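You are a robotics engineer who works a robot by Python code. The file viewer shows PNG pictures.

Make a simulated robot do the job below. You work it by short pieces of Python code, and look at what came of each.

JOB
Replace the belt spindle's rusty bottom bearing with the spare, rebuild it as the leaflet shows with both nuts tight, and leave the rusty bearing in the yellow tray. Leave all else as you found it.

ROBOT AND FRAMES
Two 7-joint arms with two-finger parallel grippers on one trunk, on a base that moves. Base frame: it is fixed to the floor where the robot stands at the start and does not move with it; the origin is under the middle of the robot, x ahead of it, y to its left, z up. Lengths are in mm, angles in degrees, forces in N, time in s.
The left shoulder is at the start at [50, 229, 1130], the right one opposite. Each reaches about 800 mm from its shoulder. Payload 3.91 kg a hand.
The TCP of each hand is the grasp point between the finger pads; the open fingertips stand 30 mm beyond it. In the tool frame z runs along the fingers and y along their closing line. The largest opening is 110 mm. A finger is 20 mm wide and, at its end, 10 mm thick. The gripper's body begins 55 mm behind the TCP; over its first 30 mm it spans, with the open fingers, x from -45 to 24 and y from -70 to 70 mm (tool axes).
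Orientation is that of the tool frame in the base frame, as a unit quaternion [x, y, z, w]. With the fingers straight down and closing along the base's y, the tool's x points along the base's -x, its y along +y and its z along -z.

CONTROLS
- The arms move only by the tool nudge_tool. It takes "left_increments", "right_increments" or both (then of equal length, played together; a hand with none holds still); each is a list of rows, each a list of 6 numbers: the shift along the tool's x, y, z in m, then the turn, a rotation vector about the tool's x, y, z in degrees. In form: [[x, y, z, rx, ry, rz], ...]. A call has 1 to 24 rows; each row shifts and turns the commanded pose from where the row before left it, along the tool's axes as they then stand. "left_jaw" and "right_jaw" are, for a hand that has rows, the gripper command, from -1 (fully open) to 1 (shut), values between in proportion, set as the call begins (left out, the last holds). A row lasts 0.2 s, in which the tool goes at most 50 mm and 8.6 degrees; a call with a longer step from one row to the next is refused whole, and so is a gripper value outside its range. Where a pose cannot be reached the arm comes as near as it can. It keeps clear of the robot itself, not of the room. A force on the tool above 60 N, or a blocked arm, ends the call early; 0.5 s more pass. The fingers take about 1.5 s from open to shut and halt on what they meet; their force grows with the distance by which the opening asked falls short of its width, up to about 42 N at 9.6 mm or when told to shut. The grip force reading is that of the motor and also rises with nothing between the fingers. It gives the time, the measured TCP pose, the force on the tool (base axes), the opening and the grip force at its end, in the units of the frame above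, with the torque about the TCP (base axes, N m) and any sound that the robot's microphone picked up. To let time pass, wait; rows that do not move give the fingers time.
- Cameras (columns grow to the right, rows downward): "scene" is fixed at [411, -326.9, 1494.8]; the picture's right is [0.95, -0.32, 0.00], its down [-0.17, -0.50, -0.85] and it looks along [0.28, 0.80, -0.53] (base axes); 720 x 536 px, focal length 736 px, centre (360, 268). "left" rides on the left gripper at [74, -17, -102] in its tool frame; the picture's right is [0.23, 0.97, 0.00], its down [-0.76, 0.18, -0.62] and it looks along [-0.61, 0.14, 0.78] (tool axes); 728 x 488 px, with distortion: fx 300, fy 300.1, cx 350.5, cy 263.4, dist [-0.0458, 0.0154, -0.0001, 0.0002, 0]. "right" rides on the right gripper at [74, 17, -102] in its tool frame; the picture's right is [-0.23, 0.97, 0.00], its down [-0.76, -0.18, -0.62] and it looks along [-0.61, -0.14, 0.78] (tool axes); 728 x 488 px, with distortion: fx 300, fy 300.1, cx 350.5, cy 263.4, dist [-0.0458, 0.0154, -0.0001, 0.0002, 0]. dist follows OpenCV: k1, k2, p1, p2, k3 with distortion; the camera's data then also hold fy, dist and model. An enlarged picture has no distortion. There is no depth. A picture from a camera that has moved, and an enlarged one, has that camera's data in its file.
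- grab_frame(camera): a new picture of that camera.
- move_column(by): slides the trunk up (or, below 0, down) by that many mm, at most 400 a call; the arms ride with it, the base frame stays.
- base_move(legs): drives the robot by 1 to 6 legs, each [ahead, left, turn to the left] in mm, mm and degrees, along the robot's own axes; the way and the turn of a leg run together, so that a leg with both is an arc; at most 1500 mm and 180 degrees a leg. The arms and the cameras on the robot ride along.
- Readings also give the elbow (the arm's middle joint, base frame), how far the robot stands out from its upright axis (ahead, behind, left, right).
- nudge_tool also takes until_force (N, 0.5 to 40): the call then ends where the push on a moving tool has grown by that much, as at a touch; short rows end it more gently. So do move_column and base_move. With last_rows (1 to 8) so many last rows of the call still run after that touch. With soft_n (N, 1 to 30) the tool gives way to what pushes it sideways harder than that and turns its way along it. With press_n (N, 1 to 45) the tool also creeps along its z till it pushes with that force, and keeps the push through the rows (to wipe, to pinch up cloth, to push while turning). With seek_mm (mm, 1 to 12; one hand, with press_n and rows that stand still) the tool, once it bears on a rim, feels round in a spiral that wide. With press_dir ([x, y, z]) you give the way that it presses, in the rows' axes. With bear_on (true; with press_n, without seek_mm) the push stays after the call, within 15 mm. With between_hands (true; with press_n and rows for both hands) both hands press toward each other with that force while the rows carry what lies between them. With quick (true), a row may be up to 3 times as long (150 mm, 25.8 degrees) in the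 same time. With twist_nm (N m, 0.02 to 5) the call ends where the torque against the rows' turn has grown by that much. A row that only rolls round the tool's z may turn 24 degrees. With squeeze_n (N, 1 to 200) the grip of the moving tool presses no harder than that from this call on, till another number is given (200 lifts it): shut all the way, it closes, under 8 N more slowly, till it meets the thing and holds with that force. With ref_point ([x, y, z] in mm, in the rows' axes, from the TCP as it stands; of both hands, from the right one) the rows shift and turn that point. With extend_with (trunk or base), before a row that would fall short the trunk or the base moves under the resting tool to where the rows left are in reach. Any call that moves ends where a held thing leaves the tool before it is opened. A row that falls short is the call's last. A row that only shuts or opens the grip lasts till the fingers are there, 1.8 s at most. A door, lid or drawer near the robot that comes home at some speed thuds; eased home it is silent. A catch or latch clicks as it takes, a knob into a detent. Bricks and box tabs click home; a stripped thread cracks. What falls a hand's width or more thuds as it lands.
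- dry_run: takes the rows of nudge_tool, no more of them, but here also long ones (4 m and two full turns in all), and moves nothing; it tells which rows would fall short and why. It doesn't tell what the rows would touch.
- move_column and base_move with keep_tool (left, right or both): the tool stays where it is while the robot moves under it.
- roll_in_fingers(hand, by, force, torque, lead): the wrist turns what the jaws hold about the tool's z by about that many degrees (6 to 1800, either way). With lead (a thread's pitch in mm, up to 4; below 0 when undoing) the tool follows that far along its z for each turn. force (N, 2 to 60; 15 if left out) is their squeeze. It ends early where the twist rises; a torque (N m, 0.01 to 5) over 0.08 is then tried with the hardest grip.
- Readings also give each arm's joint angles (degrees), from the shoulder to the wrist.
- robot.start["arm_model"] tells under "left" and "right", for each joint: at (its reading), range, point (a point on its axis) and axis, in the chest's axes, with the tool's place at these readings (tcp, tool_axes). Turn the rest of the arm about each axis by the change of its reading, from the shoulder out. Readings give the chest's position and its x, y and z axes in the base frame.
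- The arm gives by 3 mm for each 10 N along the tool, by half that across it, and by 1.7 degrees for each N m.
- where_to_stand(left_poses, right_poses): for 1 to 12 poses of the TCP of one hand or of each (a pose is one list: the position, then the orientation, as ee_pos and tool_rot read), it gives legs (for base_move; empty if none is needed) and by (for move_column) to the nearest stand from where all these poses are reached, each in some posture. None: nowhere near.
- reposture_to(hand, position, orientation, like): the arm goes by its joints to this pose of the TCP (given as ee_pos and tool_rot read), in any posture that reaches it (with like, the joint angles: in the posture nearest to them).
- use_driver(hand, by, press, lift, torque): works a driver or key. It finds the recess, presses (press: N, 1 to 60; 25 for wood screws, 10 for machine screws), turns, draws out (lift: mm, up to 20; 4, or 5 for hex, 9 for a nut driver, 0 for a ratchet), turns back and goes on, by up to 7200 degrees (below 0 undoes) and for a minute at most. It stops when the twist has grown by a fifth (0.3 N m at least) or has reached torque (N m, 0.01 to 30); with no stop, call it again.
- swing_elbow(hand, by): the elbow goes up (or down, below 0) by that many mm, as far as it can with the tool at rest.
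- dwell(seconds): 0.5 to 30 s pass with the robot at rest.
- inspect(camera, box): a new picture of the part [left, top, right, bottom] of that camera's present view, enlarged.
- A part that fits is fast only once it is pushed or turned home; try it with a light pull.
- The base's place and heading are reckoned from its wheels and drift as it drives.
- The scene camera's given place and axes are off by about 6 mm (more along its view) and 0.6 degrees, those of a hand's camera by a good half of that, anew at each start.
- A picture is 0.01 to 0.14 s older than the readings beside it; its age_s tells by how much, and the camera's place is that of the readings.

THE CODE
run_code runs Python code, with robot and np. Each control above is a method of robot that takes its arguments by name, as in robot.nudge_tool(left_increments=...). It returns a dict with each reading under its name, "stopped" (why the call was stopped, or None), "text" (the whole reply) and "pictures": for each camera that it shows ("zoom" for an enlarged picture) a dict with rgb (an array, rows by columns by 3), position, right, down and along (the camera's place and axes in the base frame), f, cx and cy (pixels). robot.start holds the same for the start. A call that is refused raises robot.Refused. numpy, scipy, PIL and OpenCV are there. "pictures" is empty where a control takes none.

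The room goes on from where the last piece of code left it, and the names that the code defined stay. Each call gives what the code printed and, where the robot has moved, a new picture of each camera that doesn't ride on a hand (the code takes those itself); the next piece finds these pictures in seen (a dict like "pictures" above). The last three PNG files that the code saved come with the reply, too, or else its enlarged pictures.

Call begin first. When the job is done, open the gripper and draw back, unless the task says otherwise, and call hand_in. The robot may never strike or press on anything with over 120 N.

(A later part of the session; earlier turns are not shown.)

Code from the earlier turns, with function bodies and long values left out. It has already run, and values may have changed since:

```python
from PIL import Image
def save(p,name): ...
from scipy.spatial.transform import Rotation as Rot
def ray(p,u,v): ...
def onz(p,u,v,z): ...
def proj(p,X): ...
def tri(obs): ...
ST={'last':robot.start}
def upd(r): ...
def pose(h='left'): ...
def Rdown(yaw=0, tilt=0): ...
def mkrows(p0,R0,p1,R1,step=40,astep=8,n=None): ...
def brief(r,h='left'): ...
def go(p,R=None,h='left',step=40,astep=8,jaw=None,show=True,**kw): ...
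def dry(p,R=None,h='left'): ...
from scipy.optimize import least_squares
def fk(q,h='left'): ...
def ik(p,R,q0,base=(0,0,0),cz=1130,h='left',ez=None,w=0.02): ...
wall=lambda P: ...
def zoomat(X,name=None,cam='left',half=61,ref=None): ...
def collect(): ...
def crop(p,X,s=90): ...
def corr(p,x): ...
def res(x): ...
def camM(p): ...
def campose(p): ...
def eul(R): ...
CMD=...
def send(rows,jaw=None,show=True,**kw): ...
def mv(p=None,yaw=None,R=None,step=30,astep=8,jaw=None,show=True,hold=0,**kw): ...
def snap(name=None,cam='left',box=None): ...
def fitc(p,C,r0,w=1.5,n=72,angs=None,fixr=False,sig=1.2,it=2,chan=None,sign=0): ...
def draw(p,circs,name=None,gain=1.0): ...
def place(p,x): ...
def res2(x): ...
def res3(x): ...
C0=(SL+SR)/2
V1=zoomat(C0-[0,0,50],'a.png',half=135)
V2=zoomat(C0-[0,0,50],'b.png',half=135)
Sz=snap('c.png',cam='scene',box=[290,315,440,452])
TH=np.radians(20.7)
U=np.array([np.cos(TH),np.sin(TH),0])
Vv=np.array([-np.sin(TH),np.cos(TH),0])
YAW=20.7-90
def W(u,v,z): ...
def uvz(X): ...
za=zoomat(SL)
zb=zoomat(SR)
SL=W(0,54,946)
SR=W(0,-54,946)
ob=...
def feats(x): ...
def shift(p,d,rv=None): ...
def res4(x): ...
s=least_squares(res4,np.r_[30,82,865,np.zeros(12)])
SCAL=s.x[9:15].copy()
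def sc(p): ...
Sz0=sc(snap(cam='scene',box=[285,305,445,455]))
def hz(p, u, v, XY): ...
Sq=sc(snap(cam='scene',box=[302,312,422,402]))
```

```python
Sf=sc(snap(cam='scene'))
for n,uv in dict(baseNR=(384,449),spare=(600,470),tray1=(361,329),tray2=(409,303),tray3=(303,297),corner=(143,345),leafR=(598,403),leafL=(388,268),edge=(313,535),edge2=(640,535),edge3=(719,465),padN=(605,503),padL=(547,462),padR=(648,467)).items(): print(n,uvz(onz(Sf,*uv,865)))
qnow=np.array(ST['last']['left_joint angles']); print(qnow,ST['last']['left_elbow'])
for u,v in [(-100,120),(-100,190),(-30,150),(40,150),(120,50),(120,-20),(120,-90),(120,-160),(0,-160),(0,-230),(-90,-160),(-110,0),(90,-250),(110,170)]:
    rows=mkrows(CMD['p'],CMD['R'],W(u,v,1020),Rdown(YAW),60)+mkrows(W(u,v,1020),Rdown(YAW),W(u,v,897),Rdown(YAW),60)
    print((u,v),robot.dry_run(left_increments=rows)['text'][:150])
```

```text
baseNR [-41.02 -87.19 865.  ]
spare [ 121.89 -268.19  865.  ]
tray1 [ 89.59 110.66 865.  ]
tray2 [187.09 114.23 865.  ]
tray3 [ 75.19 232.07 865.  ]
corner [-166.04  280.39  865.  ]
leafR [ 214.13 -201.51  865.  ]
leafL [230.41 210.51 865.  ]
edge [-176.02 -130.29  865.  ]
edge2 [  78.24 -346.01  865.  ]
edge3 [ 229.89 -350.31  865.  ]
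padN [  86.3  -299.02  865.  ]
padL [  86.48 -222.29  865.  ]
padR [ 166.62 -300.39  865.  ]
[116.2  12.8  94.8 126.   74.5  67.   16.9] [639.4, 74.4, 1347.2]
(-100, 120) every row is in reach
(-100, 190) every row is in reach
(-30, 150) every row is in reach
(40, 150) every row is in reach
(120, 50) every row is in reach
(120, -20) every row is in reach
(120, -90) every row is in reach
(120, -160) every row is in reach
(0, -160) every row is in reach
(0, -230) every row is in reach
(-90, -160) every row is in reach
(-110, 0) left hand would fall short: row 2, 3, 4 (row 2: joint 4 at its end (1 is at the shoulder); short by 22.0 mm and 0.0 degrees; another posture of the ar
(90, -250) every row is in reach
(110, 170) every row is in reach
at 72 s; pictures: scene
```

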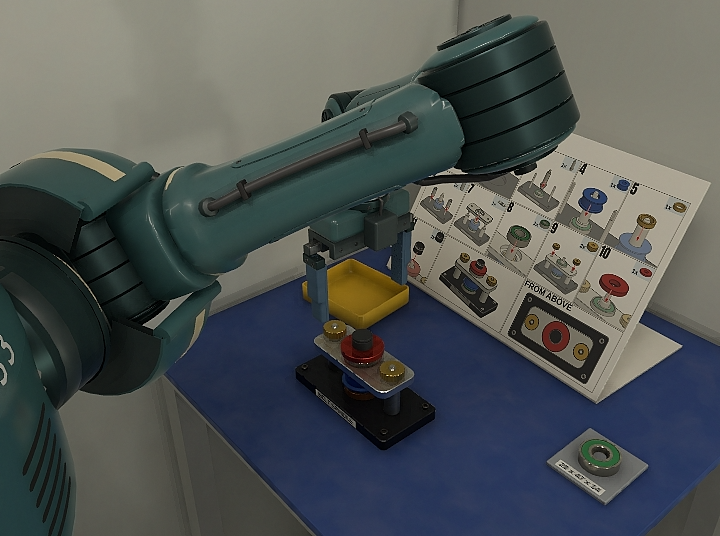

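```python
def jw(w): return float(np.clip(1-w/55,-1,1))
def still(n=3,jaw=None,show=True,**kw): return send([[0.0]*6]*n,jaw,show,**kw)
def F(): return np.array(ST['last']['left_ft_force'])
def Fuv(): f=F(); return np.array([f@U,f@Vv,f[2]])
def scz(X,name=None,half=60,circs=[],gain=1.4):
    p=sc(zoomat(X,cam='scene',half=half,ref=Sf))
    if name: draw(p,circs,name,gain)
    return p
def hz_(X,name=None,half=70,circs=[],gain=1.4):
    p=zoomat(X,half=half)
    if name: draw(p,circs,name,gain)
    return p
mv(W(0,0,1000),YAW,jaw=jw(50),hold=3)
p=hz_(W(0,0,950),half=75)
c,r_,q=fitc(p,W(0,0,945),25,w=2,chan=[1,-0.5,-0.5],angs=np.arange(-160,21,4)); print(uvz(c),r_,q)
draw(p,[(W(0,0,961),12),(c,r_)],'a.png',1.4)
mv(W(0,0,977.5),step=6,hold=3)
hz_(W(0,0,955),'b.png',90,[(W(0,0,961),12)]); scz(W(0,0,955),'c.png')
```

```text
t 73.0 stop None p [640.3, 353.6, 1001.9] eul [ -0.1  -0.2 -69.2] F [0.2, -0.5, 0.4] T [-0.01, 0.01, -0.01] w 50.2 g 0.1
    cmd [ 641.14  353.69 1000.  ] meas-cmd [-0.84 -0.09  1.9 ] 
[  0.32   0.99 945.  ] 25.677665810463342 0.9565217391304348
t 74.5 stop None p [641.1, 354.3, 979.6] eul [ -0.1  -0.2 -69.2] F [0.5, 0.2, -0.4] T [0.0, 0.01, 0.0] w 50.2 g 0.0
    cmd [641.14 353.69 977.5 ] meas-cmd [-0.04  0.61  2.1 ]
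at 75 s; pictures: scene, a.png, b.png, c.png
```

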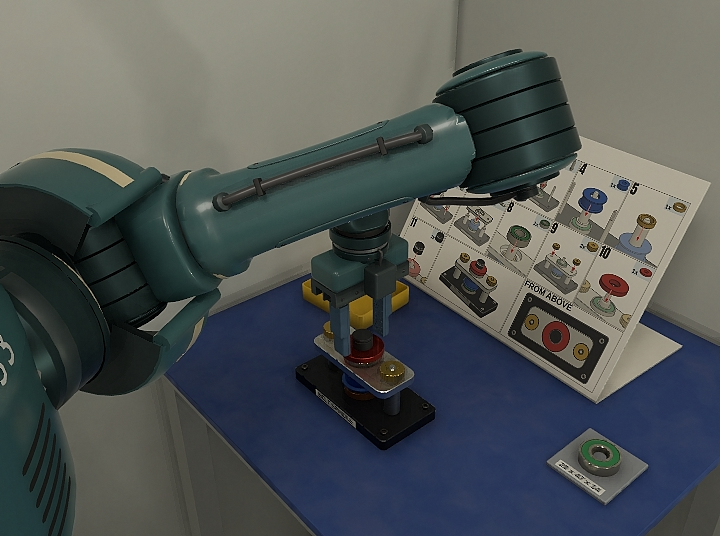

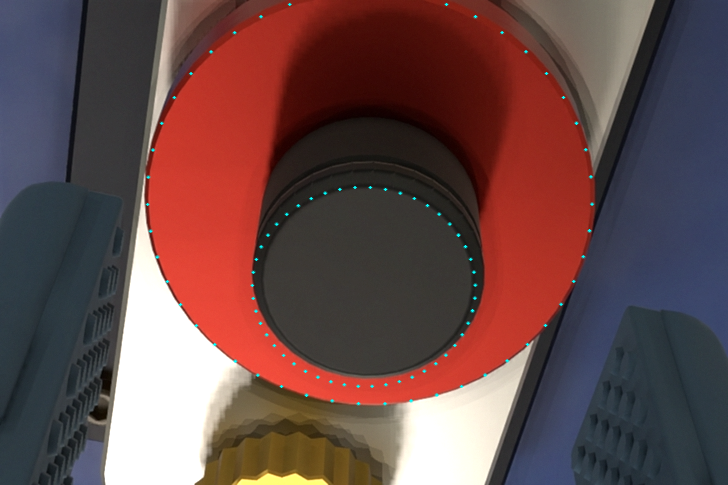

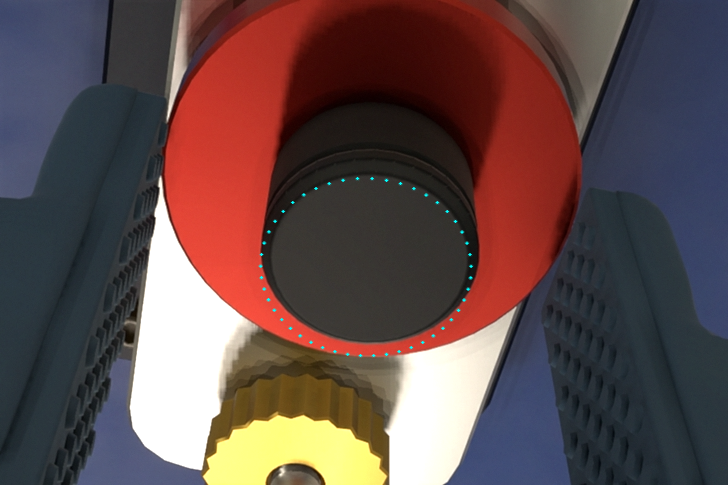

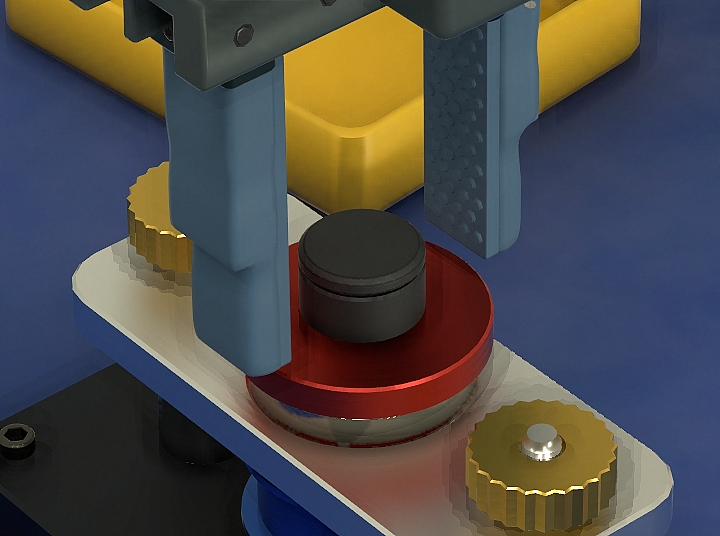

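```python
def onu(p,u,v,uu):
    d=ray(p,u,v); o=np.array(p['position']); t=(uu-uvz(o)[0])/(d@U); return o+t*d
p=scz(W(0,0,955)); print(uvz(onu(p,426,222,25.1)),uvz(onu(p,487,258,25.1)))
mv(W(0,0,976.5),hold=2)
still(8,jaw=1,squeeze_n=30)
REC={'cap':dict(src=CMD['p'].copy())}
def lift(dz,step=1,n=2,fmax=15,show=True):
    z1=CMD['p'][2]+dz
    while CMD['p'][2]<z1-1e-6:
        d=min(step*n,z1-CMD['p'][2])
        r=mv(CMD['p']+[0,0,d],step=step,hold=2,show=False)
        if show: print('  z %.1f'%CMD['p'][2],'F',Fuv(),'T',r['left_ft_torque'],'w',r['left_gripper_width'],r.get('sound',''))
        if r['stopped'] or np.linalg.norm(F())>fmax: print('HALT',r['stopped']); return False
    return True
lift(8)
hz_(CMD['p']-[0,0,22],'a.png',90); scz(W(0,0,955),'b.png')
```

```text
[ 25.1    9.12 949.43] [ 25.1   -9.88 950.99]
t 75.2 stop None p [639.1, 353.7, 977.9] eul [  0.   -0.3 -69.2] F [1.3, 0.2, -0.3] T [0.0, 0.0, 0.03] w 50.2 g 0.1
    cmd [641.14 353.69 976.5 ] meas-cmd [-2.04  0.01  1.4 ] 
t 78.0 stop None p [639.3, 353.9, 977.9] eul [ -0.1  -0.2 -69.2] F [-0.1, 0.5, -0.6] T [-0.03, -0.01, 0.01] w 25.0 g 25.0
    cmd [641.14 353.69 976.5 ] meas-cmd [-1.84  0.21  1.4 ] 
  z 978.5 F [-0.41  0.05 -4.1 ] T [-0.04, 0.01, -0.01] w 25.0 
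  z 980.5 F [ 0.48  0.14 -3.7 ] T [0.02, 0.01, 0.02] w 25.0 
  z 982.5 F [-0.68  1.32 -6.9 ] T [0.0, 0.07, 0.01] w 25.0 
  z 984.5 F [-0.19  0.07  0.2 ] T [-0.01, 0.0, 0.0] w 25.0
at 82 s; pictures: scene, a.png, b.png
```

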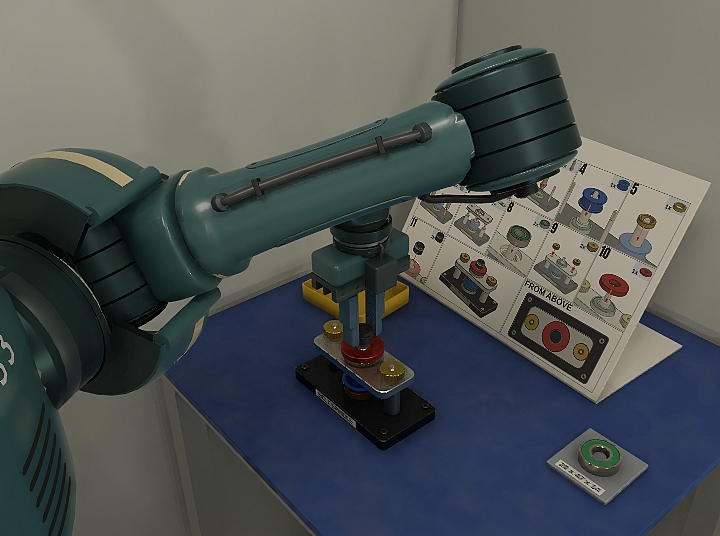

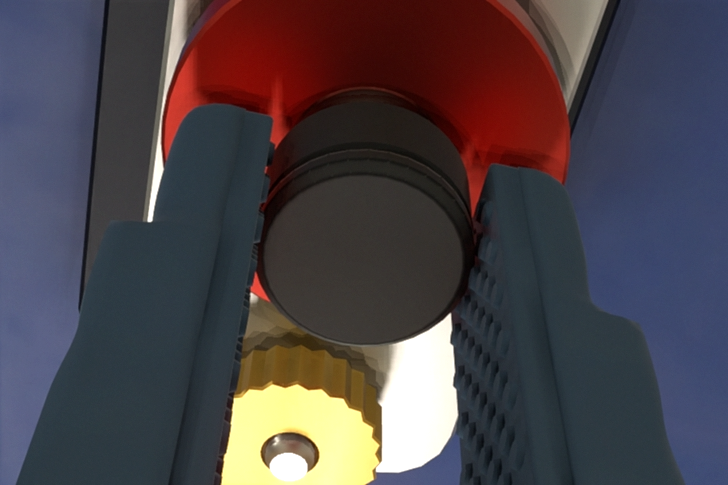

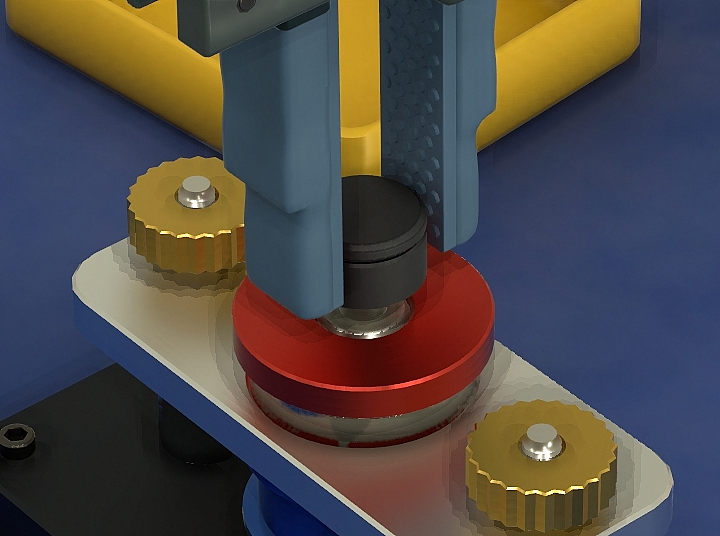

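```python
def lower(zmin,fmax=2.5,step=1.0,show=True,flat=12):
    while CMD['p'][2]>zmin+1e-6:
        d=min(step,CMD['p'][2]-zmin)
        r=mv(CMD['p']-[0,0,d],hold=3,show=False); f=Fuv()-F0[0]
        snd=[l for l in r['text'].split('\n') if 'sound' in l or 'hear' in l]
        if show: print('  z %.1f (meas %.1f)'%(CMD['p'][2],r['left_ee_pos'][2]),'F',f,'T',r['left_ft_torque'],'w',r['left_gripper_width'],snd or '')
        if r['stopped'] or f[2]>fmax or np.hypot(f[0],f[1])>flat: return True
    return False
F0=[np.zeros(3)]
def tare():
    still(6,show=False); F0[0]=Fuv(); return F0[0]
lift(14,step=2,n=4)
mv(W(0,0,1025),step=15)
scz(W(0,0,965),'a.png')
mv(W(125,55,1025),step=25); mv(W(125,55,915),step=20); print(tare())
hz_(CMD['p']-[0,0,22],'b.png',90)
lower(903,step=3); lower(885,step=1)
scz(CMD['p']-[0,0,25],'c.png')
```

```text
z 992.5 F [-0.55 -0.33  0.2 ] T [0.0, -0.02, 0.03] w 25.0 
  z 998.5 F [ 0.06 -0.13 -0.5 ] T [-0.02, -0.03, -0.03] w 25.0 
t 85.0 stop None p [642.2, 353.3, 1025.4] eul [  0.1  -0.2 -69.2] F [-0.5, -1.0, 0.0] T [-0.04, 0.01, 0.03] w 25.0 g 25.2
    cmd [ 641.14  353.69 1025.  ] meas-cmd [ 1.06 -0.39  0.4 ] 
t 86.5 stop None p [738.3, 451.5, 1024.7] eul [ -0.2  -0.4 -69.2] F [0.4, 0.2, -0.3] T [-0.01, 0.04, 0.01] w 25.0 g 25.2
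    cmd [ 738.63  449.33 1025.  ] meas-cmd [-0.33  2.17 -0.3 ] 
t 88.1 stop None p [737.4, 449.4, 914.5] eul [  0.1  -0.2 -69.2] F [-0.4, 0.1, 0.2] T [-0.01, 0.02, 0.0] w 25.0 g 24.6
    cmd [738.63 449.33 915.  ] meas-cmd [-1.23  0.07 -0.5 ] 
[0.23 0.34 0.4 ]
  z 912.0 (meas 912.7) F [ 0.07 -0.67  0.5 ] T [-0.03, 0.01, 0.01] w 25.0 
  z 909.0 (meas 911.3) F [0.57 0.1  0.2 ] T [-0.03, 0.04, -0.01] w 25.0 
  z 906.0 (meas 907.0) F [ 0.5  -0.08  0.  ] T [-0.05, 0.0, -0.02] w 25.0 
  z 903.0 (meas 903.5) F [-0.37  0.14 -0.1 ] T [0.01, -0.05, -0.01] w 25.0 
  z 902.0 (meas 903.6) F [-0.63 -0.83 -1.  ] T [0.04, -0.02, -0.03] w 25.0 
  z 901.0 (meas 902.3) F [ 0.81 -0.41 -1.1 ] T [0.0, 0.03, 0.02] w 25.0 
  z 900.0 (meas 901.4) F [-0.12  0.26 -0.2 ] T [-0.02, 0.0, 0.0] w 25.0 
  z 899.0 (meas 900.9) F [-0.01 -0.32 -0.3 ] T [0.0, 0.02, 0.0] w 25.0 
  z 898.0 (meas 899.4) F [-0.68 -0.38 -1.1 ] T [-0.02, 0.0, -0.01] w 25.0 
  z 897.0 (meas 897.7) F [-0.21 -0.56 -0.4 ] T [0.01, 0.02, 0.01] w 25.0 
  z 896.0 (meas 898.4) F [-0.22 -0.88 -0.2 ] T [0.0, 0.0, -0.02] w 25.0 
  z 895.0 (meas 895.6) F [ 0.07  0.19 -1.  ] T [0.02, 0.01, 0.03] w 25.0 
  z 894.0 (meas 895.8) F [-0.32  0.01  0.3 ] T [-0.02, -0.02, 0.02] w 25.0 
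  z 893.0 (meas 892.7) F [0.01 0.32 0.  ] T [-0.01, 0.02, 0.03] w 25.0 
  z 892.0 (meas 893.2) F [ 0.86 -1.39  0.8 ] T [0.0, -0.02, 0.03] w 25.0 
  z 891.0 (meas 893.3) F [ 0.14 -0.48  0.9 ] T [-0.03, -0.02, -0.02] w 25.0 
  z 890.0 (meas 893.0) F [ 0.46 -1.89  5.2 ] T [-0.04, 0.04, -0.01] w 25.0
at 105 s; pictures: scene, a.png, b.png, c.png
```

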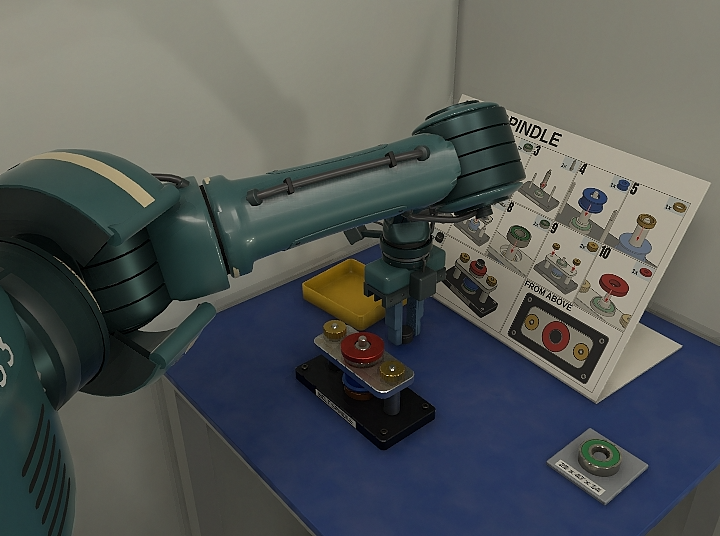

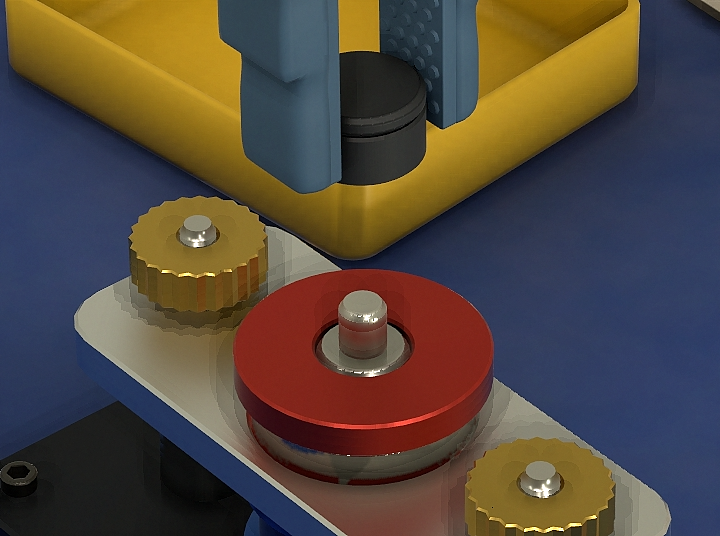

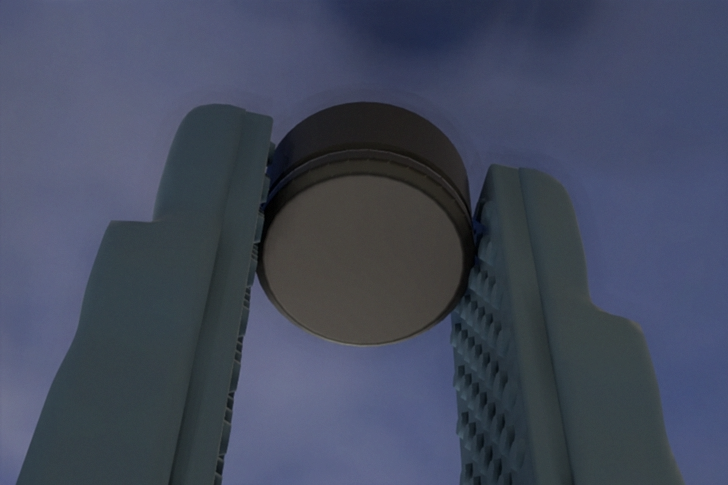

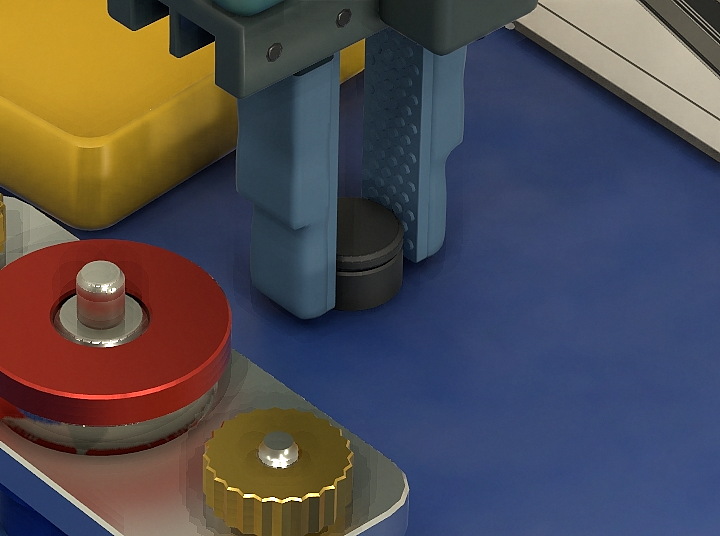

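```python
def release(w,up=0.8):
    mv(CMD['p']+[0,0,up],hold=2,show=False)
    w0=ST['last']['left_gripper_width']
    still(4,jaw=jw(w0+6),show=False); still(3,jaw=jw(w))
REC['cap']['img']=hz_(CMD['p']-[0,0,22],None,90)
release(45); REC['cap']['dst']=CMD['p'].copy()
mv(W(125,55,930),step=10); hz_(W(125,55,870),'a.png',70,[(W(125,55,876),12)])
mv(W(125,55,1010),step=30,show=False); mv(W(0,0,1010),jaw=jw(70),show=False)
mv(W(0,0,985),step=12,hold=2,show=False); mv(W(0,0,967.5),step=5,hold=3)
p=hz_(W(0,0,945),None,100)
c,r_,q=fitc(p,W(0,0,944),25.7,w=2,chan=[1,-0.5,-0.5],angs=np.r_[np.arange(-130,-40,4),np.arange(85,135,4)]); print(uvz(c),r_,q)
draw(p,[(c,r_)],'b.png',1.3); scz(W(0,0,945),'c.png')
```

```text
t 107.6 stop None p [738.5, 451.3, 891.6] eul [  0.1  -0.2 -69.2] F [-1.4, -0.4, -1.0] T [0.0, 0.01, -0.02] w 45.0 g 0.1
    cmd [738.63 449.33 890.8 ] meas-cmd [-0.13  1.97  0.8 ] 
t 108.8 stop None p [737.0, 450.4, 931.6] eul [  0.1  -0.2 -69.2] F [-0.4, -1.2, 0.0] T [0.02, 0.01, -0.03] w 45.0 g 0.1
    cmd [738.63 449.33 930.  ] meas-cmd [-1.63  1.07  1.6 ] 
t 113.9 stop None p [640.8, 353.9, 968.9] eul [  0.2  -0.  -69.1] F [0.1, 0.1, 0.6] T [0.0, 0.0, 0.01] w 69.9 g 0.0
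    cmd [641.14 353.69 967.5 ] meas-cmd [-0.34  0.21  1.4 ] 
[ -0.2    1.93 944.  ] 25.777375801189997 1.0
at 114 s; pictures: scene, a.png, b.png, c.png
```

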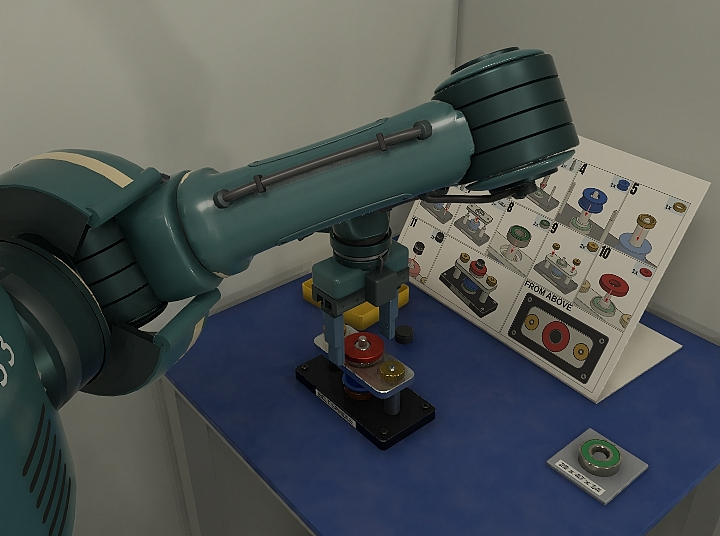

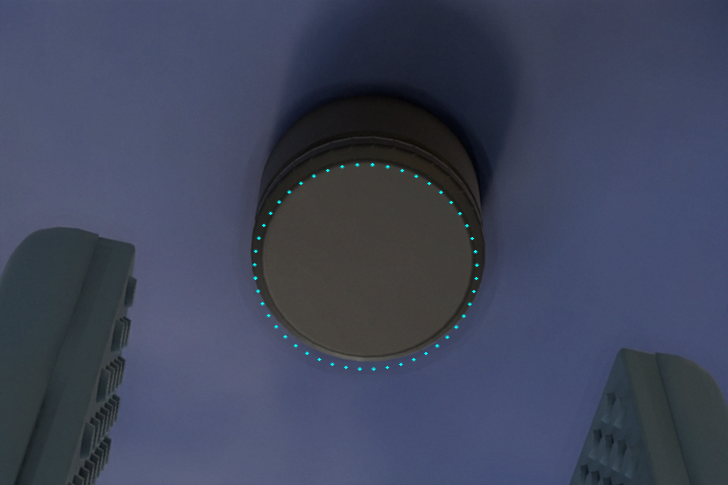

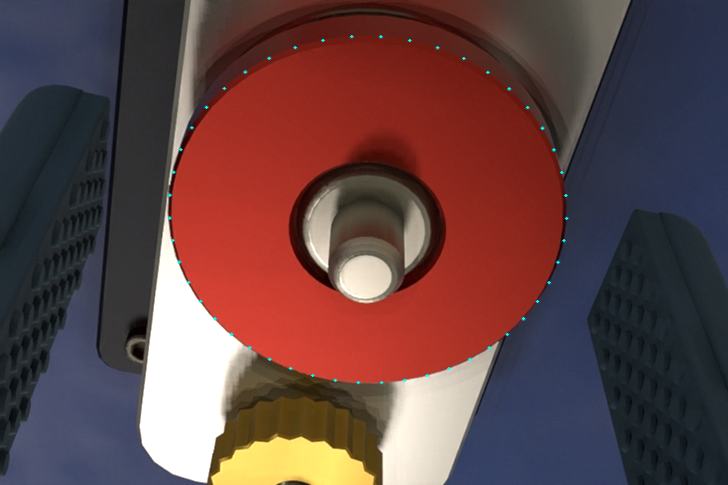

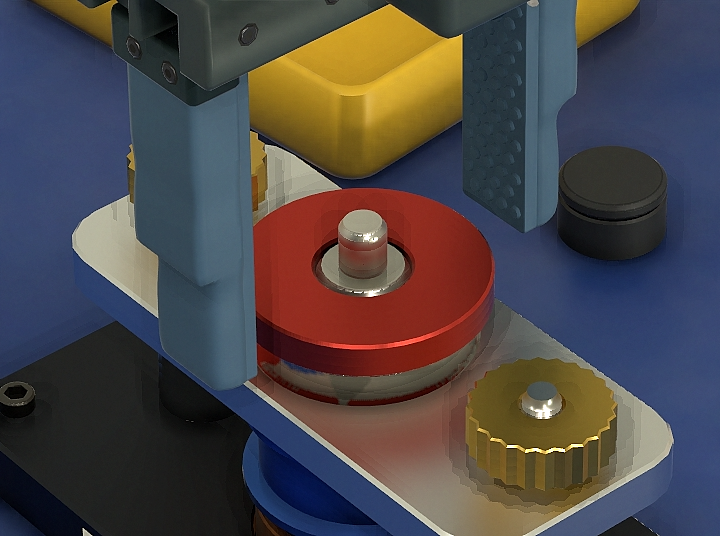

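```python
p=scz(W(0,0,945)); print(uvz(onu(p,464,195,35)),uvz(onu(p,525,232,35)))
def refs():
    ref=snap(); d={'full':ref,'cmd':CMD['p'].copy()}
    d['part']=zoomat(CMD['p']-[0,0,24],half=100,ref=ref)
    d['sL']=zoomat(SL,ref=ref); d['sR']=zoomat(SR,ref=ref); d['scene']=scz(W(0,0,940))
    return d
mv(W(0,0,967),hold=2,show=False)
still(8,jaw=1,squeeze_n=30)
REC['disc']=dict(src=CMD['p'].copy(),r0=refs())
if lift(10):
    REC['disc']['r1']=refs(); save(REC['disc']['r1']['full'],'a.png'); save(REC['disc']['r1']['scene'],'b.png')
```

```text
[ 35.     8.51 941.15] [ 35.   -10.52 942.44]
t 117.0 stop None p [641.1, 354.6, 968.0] eul [  0.2  -0.  -69.1] F [0.6, -0.7, 0.5] T [0.01, 0.02, 0.04] w 52.6 g 24.7
    cmd [641.14 353.69 967.  ] meas-cmd [-0.04  0.91  1.  ] 
  z 969.0 F [ 0.05 -0.44 -0.3 ] T [0.02, -0.01, -0.02] w 52.6 
  z 971.0 F [ 0.69 -0.15 -0.5 ] T [-0.01, -0.03, -0.02] w 52.6 
  z 973.0 F [ 0.3  -1.18 -0.1 ] T [-0.04, -0.01, -0.02] w 52.6 
  z 975.0 F [ 1.03 -0.39 -0.4 ] T [0.01, -0.01, 0.01] w 52.6 
  z 977.0 F [ 0.81 -0.41 -0.1 ] T [-0.02, -0.01, 0.01] w 52.6
at 122 s; pictures: scene, a.png, b.png
```

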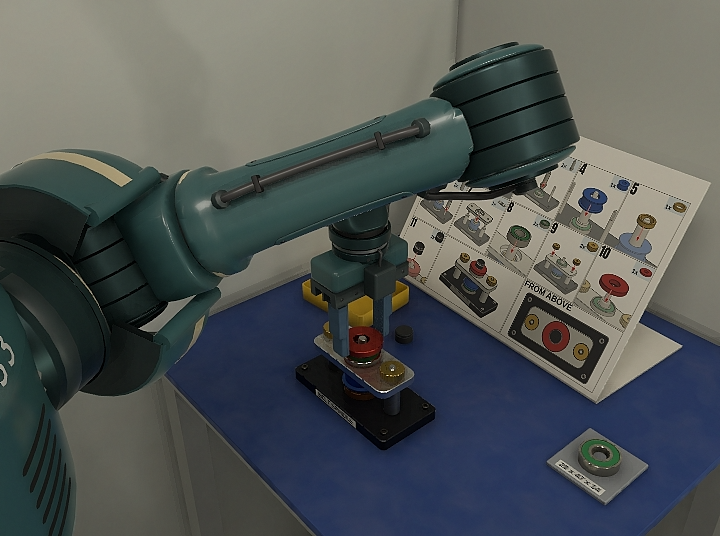

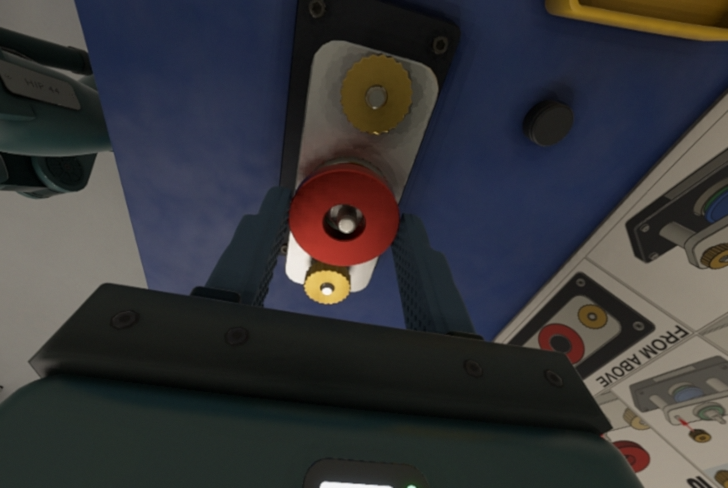

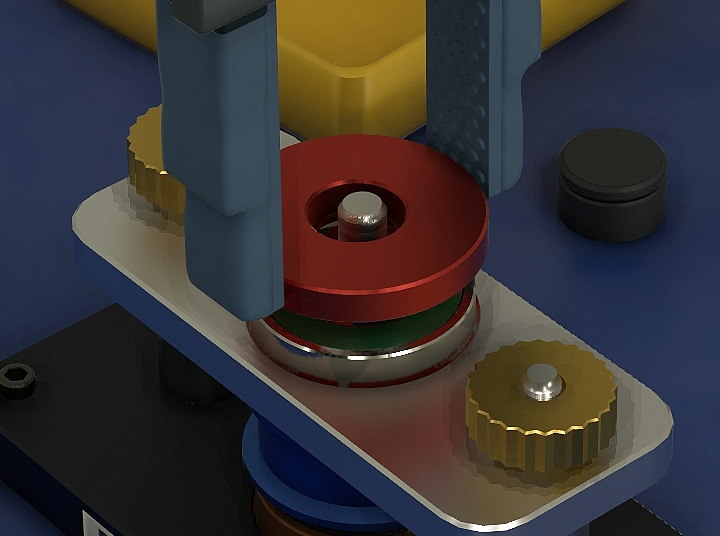

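```python
def putdown(name,u,v,zc,w,zs=1020,yaw=None):
    if CMD['p'][2]<zs: mv(np.r_[CMD['p'][:2],zs],step=15,show=False)
    mv(W(u,v,zs),yaw,step=25,show=False); mv(W(u,v,zc+12),step=20,show=False); print('tare',tare())
    ok=lower(zc+3,step=3,show=False) or lower(zc-6,step=1)
    if not ok: print('NO CONTACT'); return False
    REC[name]['img']=hz_(CMD['p']-[0,0,24],None,100)
    release(w); REC[name]['dst']=CMD['p'].copy(); REC[name]['R']=CMD['R']
    mv(CMD['p']+[0,0,40],step=10,hold=2,show=False); return True
lift(16,step=2,n=4)
if putdown('disc',125,-12,889.5,70):
    hz_(W(125,-12,868),'a.png',90,[(W(125,-12,867),26)])
    mv(W(125,-12,1010),show=False); mv(W(0,0,1030),hold=2)
    hz_(W(0,0,935),'b.png',130); p=scz(W(0,0,930),'c.png',gain=1.6)
```

```text
z 985.0 F [ 0.66  1.46 -0.5 ] T [0.0, 0.0, 0.02] w 52.6 
  z 993.0 F [-0.53 -0.55  0.1 ] T [-0.02, -0.01, 0.01] w 52.6 
tare [0.07 0.19 0.4 ]
  z 891.5 (meas 894.4) F [-0.07 -1.9   5.1 ] T [-0.02, 0.05, 0.04] w 52.6 
t 136.2 stop None p [761.9, 388.1, 893.7] eul [  0.3   0.  -69.1] F [0.3, 0.1, 0.7] T [-0.01, 0.03, 0.03] w 69.9 g 0.1
    cmd [762.31 386.65 892.3 ] meas-cmd [-0.41  1.45  1.4 ] 
t 140.2 stop None p [640.2, 354.8, 1030.1] eul [  0.3   0.  -69.2] F [-1.0, -1.0, -0.6] T [0.03, 0.02, 0.0] w 69.9 g 0.0
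    cmd [ 641.14  353.69 1030.  ] meas-cmd [-0.94  1.11  0.1 ]
at 140 s; pictures: scene, a.png, b.png, c.png
```

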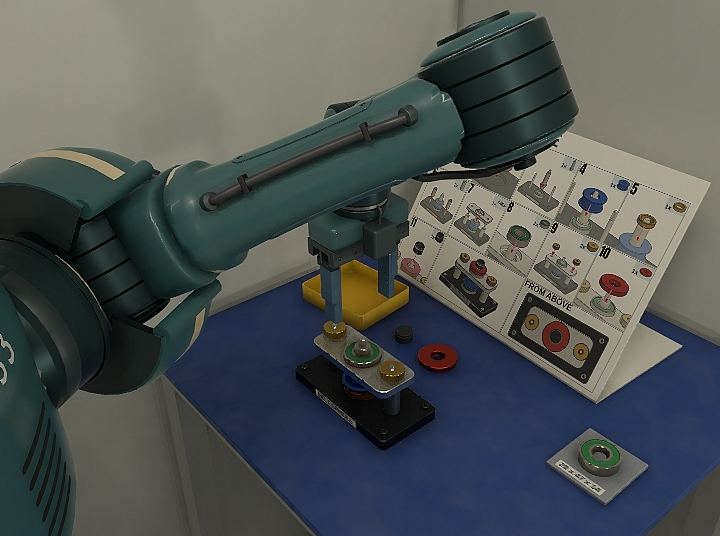

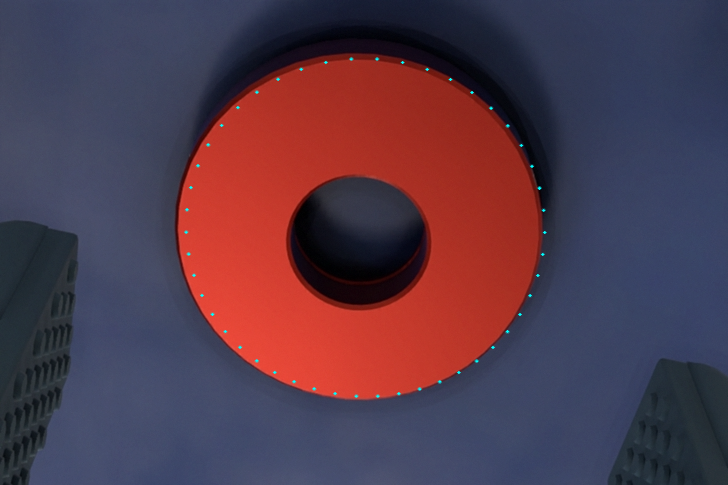

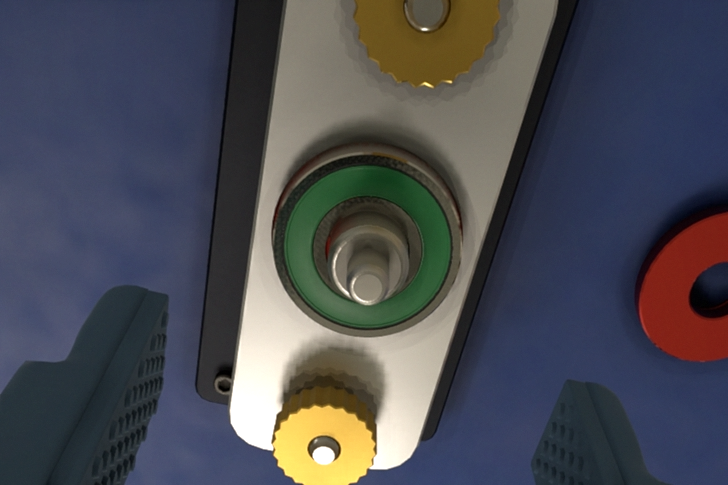

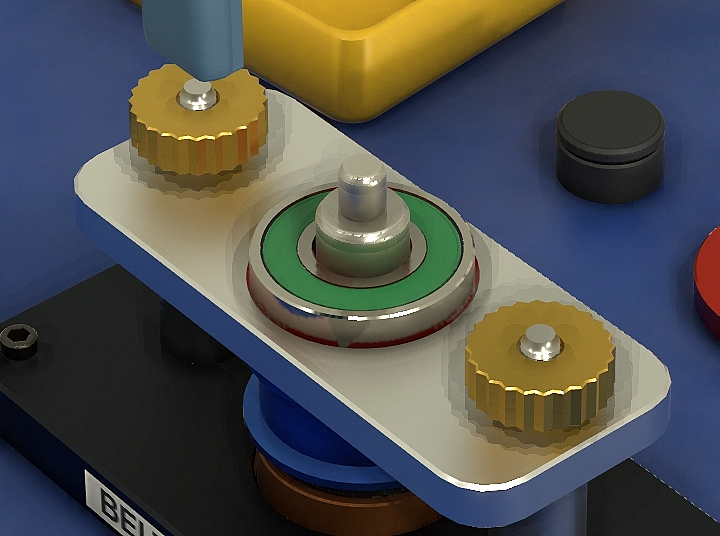

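```python
print('tip',uvz(hz(p,362,166,C0)),'shoulder',uvz(hz(p,362,209,C0)))
c,r_,q=fitc(p,W(0,0,936),20.5,w=2.5,chan=[-0.5,1,-0.5],sign=-1); print(uvz(c),r_,q)
uv=proj(p,c)[0]; print('bearing top',uvz(hz(p,*uv,C0)))
for z in (926,928,930): print(z,[uvz(onz(p,u,v,z))[:2] for u,v in [(250,342),(560,279),(590,449),(150,122)]])
ph=hz_(W(0,0,935),None,130)
for z in (926,928,930): print(z,[uvz(onz(ph,u,v,z))[:2] for u,v in [(262,180),(517,150)]])
draw(p,[(W(0,0,935),23.5),(W(0,0,928),23.5),(W(0,-54,942.5),15.5),(W(0,-54,933),15.5),(W(0,54,933),15.5),(W(0,54,928),10)],'a.png',1.6)
```

```text
tip [  0.17  -0.14 956.07] shoulder [  0.1   -0.08 945.16]
[ -0.66  -0.7  936.  ] 20.254116860956813 0.8472222222222222
bearing top [ -0.04   0.03 935.25]
926 [array([-29.47,   0.21]), array([ 31.87, -25.48]), array([  0.55, -68.75]), array([ 0.94, 72.8 ])]
928 [array([-30.97,  -1.73]), array([ 30.15, -27.33]), array([ -1.06, -70.45]), array([-0.67, 70.6 ])]
930 [array([-32.48,  -3.68]), array([ 28.43, -29.18]), array([ -2.67, -72.15]), array([-2.28, 68.4 ])]
926 [array([-27.08,   7.14]), array([30.29, 27.37])]
928 [array([-26.96,   7.8 ]), array([29.85, 27.82])]
930 [array([-26.84,   8.45]), array([29.4 , 28.28])]
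at 140 s; pictures: a.png
```

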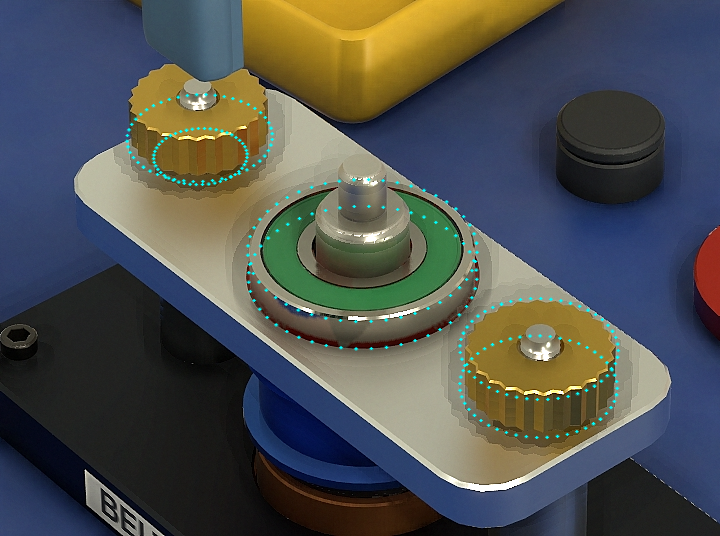

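```python
mv(W(0,-54,1000),jaw=jw(46),show=False); mv(W(0,-54,975),step=8,hold=2,show=False); mv(W(0,-54,965),step=3,hold=3)
p=hz_(SR,'a.png',61,[(SR-[0,0,2],2.6),(SR-[0,0,4.5],15)]); ps=scz(SR,'b.png')
```

```text
t 144.1 stop None p [659.5, 303.0, 964.6] eul [  0.2  -0.  -69.2] F [-0.2, -0.2, 0.2] T [-0.04, 0.0, 0.03] w 46.0 g 0.1
    cmd [660.23 303.18 965.  ] meas-cmd [-0.73 -0.18 -0.4 ]
at 144 s; pictures: scene, a.png, b.png
```

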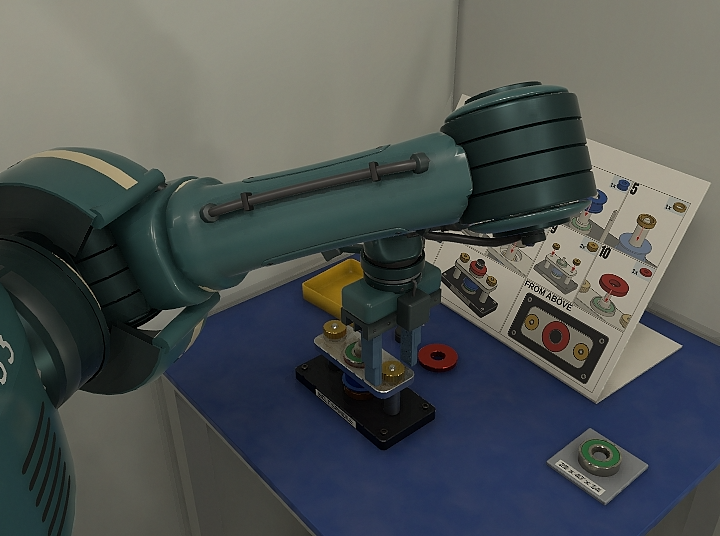

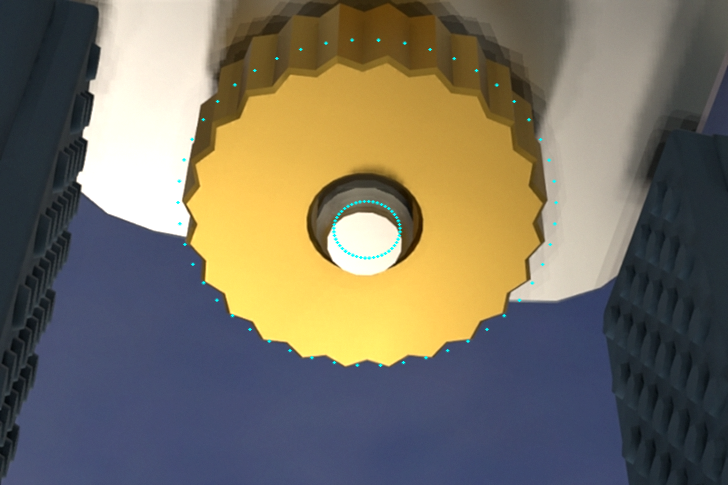

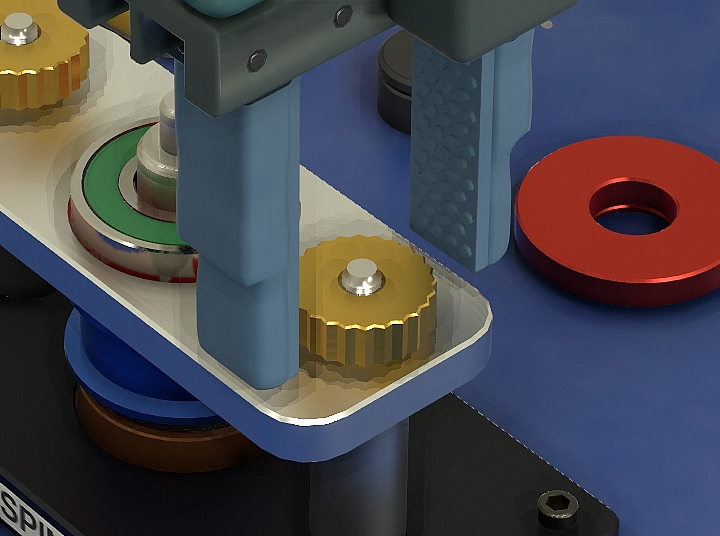

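```python
print(uvz(onu(ps,411,229,23)),uvz(onu(ps,475,271,23)), [uvz(onz(p,364,243,z)) for z in (944,945,946)])
r=still(10,jaw=1,squeeze_n=200); still(5)
def roll(d,dz=0,hold=3,show=True,**kw):
    n=max(1,int(np.ceil(abs(d)/20)))
    r=send([[0,0,dz/1000/n,0,0,d/n]]*n+[[0.0]*6]*hold,show=False,**kw)
    if show: print('  yaw cmd %.1f meas %.1f'%(eul(CMD['R'])[2],eul(pose()[1])[2]),'z %.1f'%CMD['p'][2],'F',Fuv(),'T',r['left_ft_torque'],'w',r['left_gripper_width'],r['stopped'] or '')
    return r
for i in range(12):
    r=roll(-1 if i<4 else -3)
    if abs(r['left_ft_torque'][2])>1.5: break
print(r['text'])
hz_(SR,'a.png',61)
```

```text
[ 23.   -43.87 937.68] [ 23.   -62.58 938.46] [array([  0.08, -55.26, 944.  ]), array([ -0.04, -54.64, 945.  ]), array([ -0.17, -54.01, 946.  ])]
t 146.7 stop None p [659.8, 303.0, 964.6] eul [  0.2  -0.  -69.2] F [0.9, 0.9, 0.1] T [-0.03, -0.02, -0.03] w 28.7 g 41.8
    cmd [660.23 303.18 965.  ] meas-cmd [-0.43 -0.18 -0.4 ] 
t 147.8 stop None p [659.8, 303.0, 964.6] eul [  0.2  -0.  -69.2] F [0.4, 1.4, -0.4] T [0.0, -0.04, -0.03] w 28.7 g 42.4
    cmd [660.23 303.18 965.  ] meas-cmd [-0.43 -0.18 -0.4 ] 
  yaw cmd -68.3 meas -68.2 z 965.0 F [ 0.12 -0.26  0.8 ] T [0.02, -0.01, -0.04] w 28.7 
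  yaw cmd -67.3 meas -67.2 z 965.0 F [-0.84 -0.54  0.2 ] T [-0.03, 0.02, -0.06] w 28.7 
  yaw cmd -66.3 meas -66.2 z 965.0 F [-1.24 -0.17  0.5 ] T [0.01, -0.01, -0.05] w 28.7 
  yaw cmd -65.3 meas -65.3 z 965.0 F [ 0.38 -0.68 -0.2 ] T [0.01, 0.0, -0.01] w 28.7 
  yaw cmd -62.3 meas -62.1 z 965.0 F [ 0.08 -0.35 -0.1 ] T [0.01, -0.01, -0.03] w 28.7 
  yaw cmd -59.3 meas -58.9 z 965.0 F [-0.46 -0.36  0.4 ] T [-0.03, 0.0, -0.03] w 28.7 
  yaw cmd -56.3 meas -56.2 z 965.0 F [ 0.04  0.09 -0.5 ] T [-0.01, 0.01, -0.07] w 28.7 
  yaw cmd -53.3 meas -53.2 z 965.0 F [-0.32  0.01  0.1 ] T [0.0, -0.03, -0.03] w 28.7 
  yaw cmd -50.3 meas -50.3 z 965.0 F [-1.42  0.21  1.  ] T [0.01, 0.0, -0.05] w 28.7 
  yaw cmd -47.3 meas -47.1 z 965.0 F [-2.84 -1.28  0.1 ] T [0.04, -0.04, -0.04] w 28.7 
  yaw cmd -44.3 meas -43.8 z 965.0 F [-2.44 -2.5  -3.2 ] T [0.08, -0.06, -0.05] w 28.7 
  yaw cmd -41.3 meas -41.1 z 965.0 F [-3.05 -1.84 -3.  ] T [0.08, -0.06, -0.03] w 28.7 
t: 159.0
left_ee_pos: [659.2, 302.6, 964.7]
left_tool_rot: [0.351, 0.936, 0.001, 0.001]
left_ft_force: [-2.2, -2.8, -3.0]
left_mean force: [-2.06, -2.55, -3.14]
left_ft_torque: [0.08, -0.06, -0.03]
left_gripper_width: 28.7
left_grip_force: 41.8
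left_joint angles: [109.7, 9.0, 111.8, 126.5, 88.0, 58.8, 48.4]
left_elbow: [638.9, 45.6, 1307.8]
right_ee_pos: [259.4, -386.3, 1108.0]
right_tool_rot: [0.348, 0.937, -0.002, -0.004]
right_ft_force: [-0.2, -0.4, 0.7]
right_mean force: [0.19, 0.14, 0.14]
right_ft_torque: [-0.01, -0.01, 0.01]
right_gripper_width: 110.0
right_grip_force: 0.0
right_joint angles: [93.0, 72.0, -74.6, 129.2, -77.5, 103.8, -121.1]
right_elbow: [-21.7, -455.9, 1226.7]
left joints allow a turn about the tool's z of: [220.0, -120.0]
trunk travel left (down, up): [-434.0, 69.0]
robot x, y, heading: [192.6, 41.1, -40.4]
stands out: [411.0, 295.0, 559.0, 582.0]
chest position: [190.8, 42.6, 1215.4]
chest axes: [[0.7588, -0.6514, -0.0002], [0.6514, 0.7588, -0.0001], [0.0002, -0.0001, 1.0]]
at 159 s; pictures: scene, a.png
```

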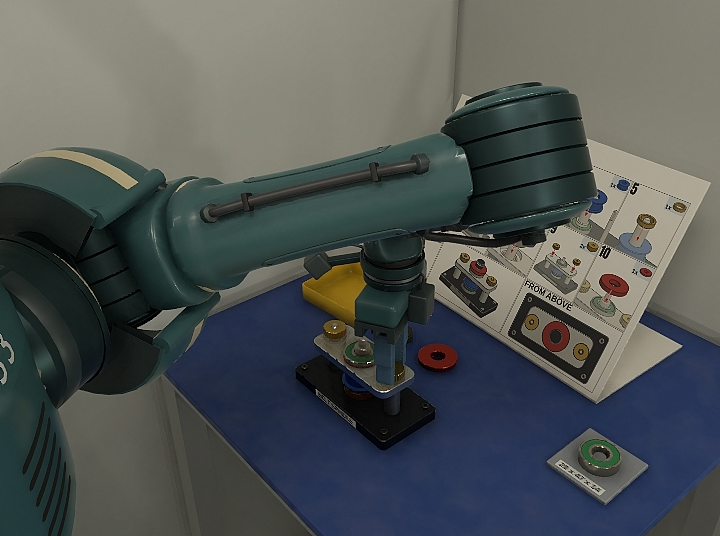

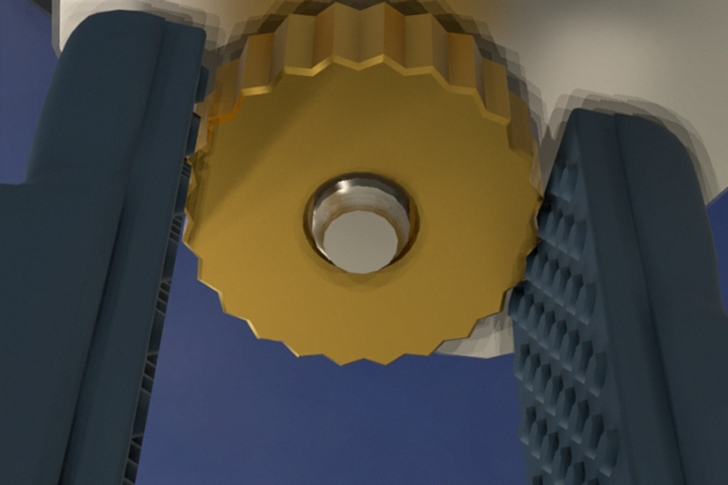

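```python
def yawnow(): return eul(CMD['R'])[2]
TURN={'R':28.0}
def regrip(yaw,wopen=38,sq=20):
    still(4,jaw=jw(wopen),show=False)
    roll(-(yaw-yawnow()),show=False,hold=2)
    r=still(6,jaw=1,squeeze_n=sq,show=False)
    print(' regrip w',r['left_gripper_width'],'F',Fuv())
def stroke(k,deg,pitch,**kw):
    r=roll(-deg,dz=-pitch*deg/360,**kw); TURN[k]+=deg; return r
stroke('R',82,1.25)
for i in range(2):
    regrip(-139.3); stroke('R',180,1.25)
print(TURN)
still(4,jaw=jw(38),show=False); roll(-(YAW-yawnow()))
hz_(SR,'a.png',61); ps=scz(SR,'b.png')
```

```text
yaw cmd 40.7 meas 40.9 z 965.3 F [-3.3  -4.21 -3.4 ] T [-0.05, 0.1, -0.03] w 28.7 
 regrip w 28.9 F [ 0.72 -3.48  0.1 ]
  yaw cmd 40.7 meas 41.3 z 965.9 F [ 2.35 -5.38  0.1 ] T [-0.04, 0.0, -0.04] w 28.9 
 regrip w 28.9 F [ 1.24 -4.64  0.  ]
  yaw cmd 40.7 meas 40.7 z 966.5 F [ 0.19 -3.17 -0.8 ] T [0.02, 0.0, -0.05] w 28.9 
{'R': 470.0}
  yaw cmd -69.3 meas -69.0 z 966.5 F [ 0.02  0.63 -0.2 ] T [0.01, 0.01, 0.02] w 37.9
at 182 s; pictures: scene, a.png, b.png
```

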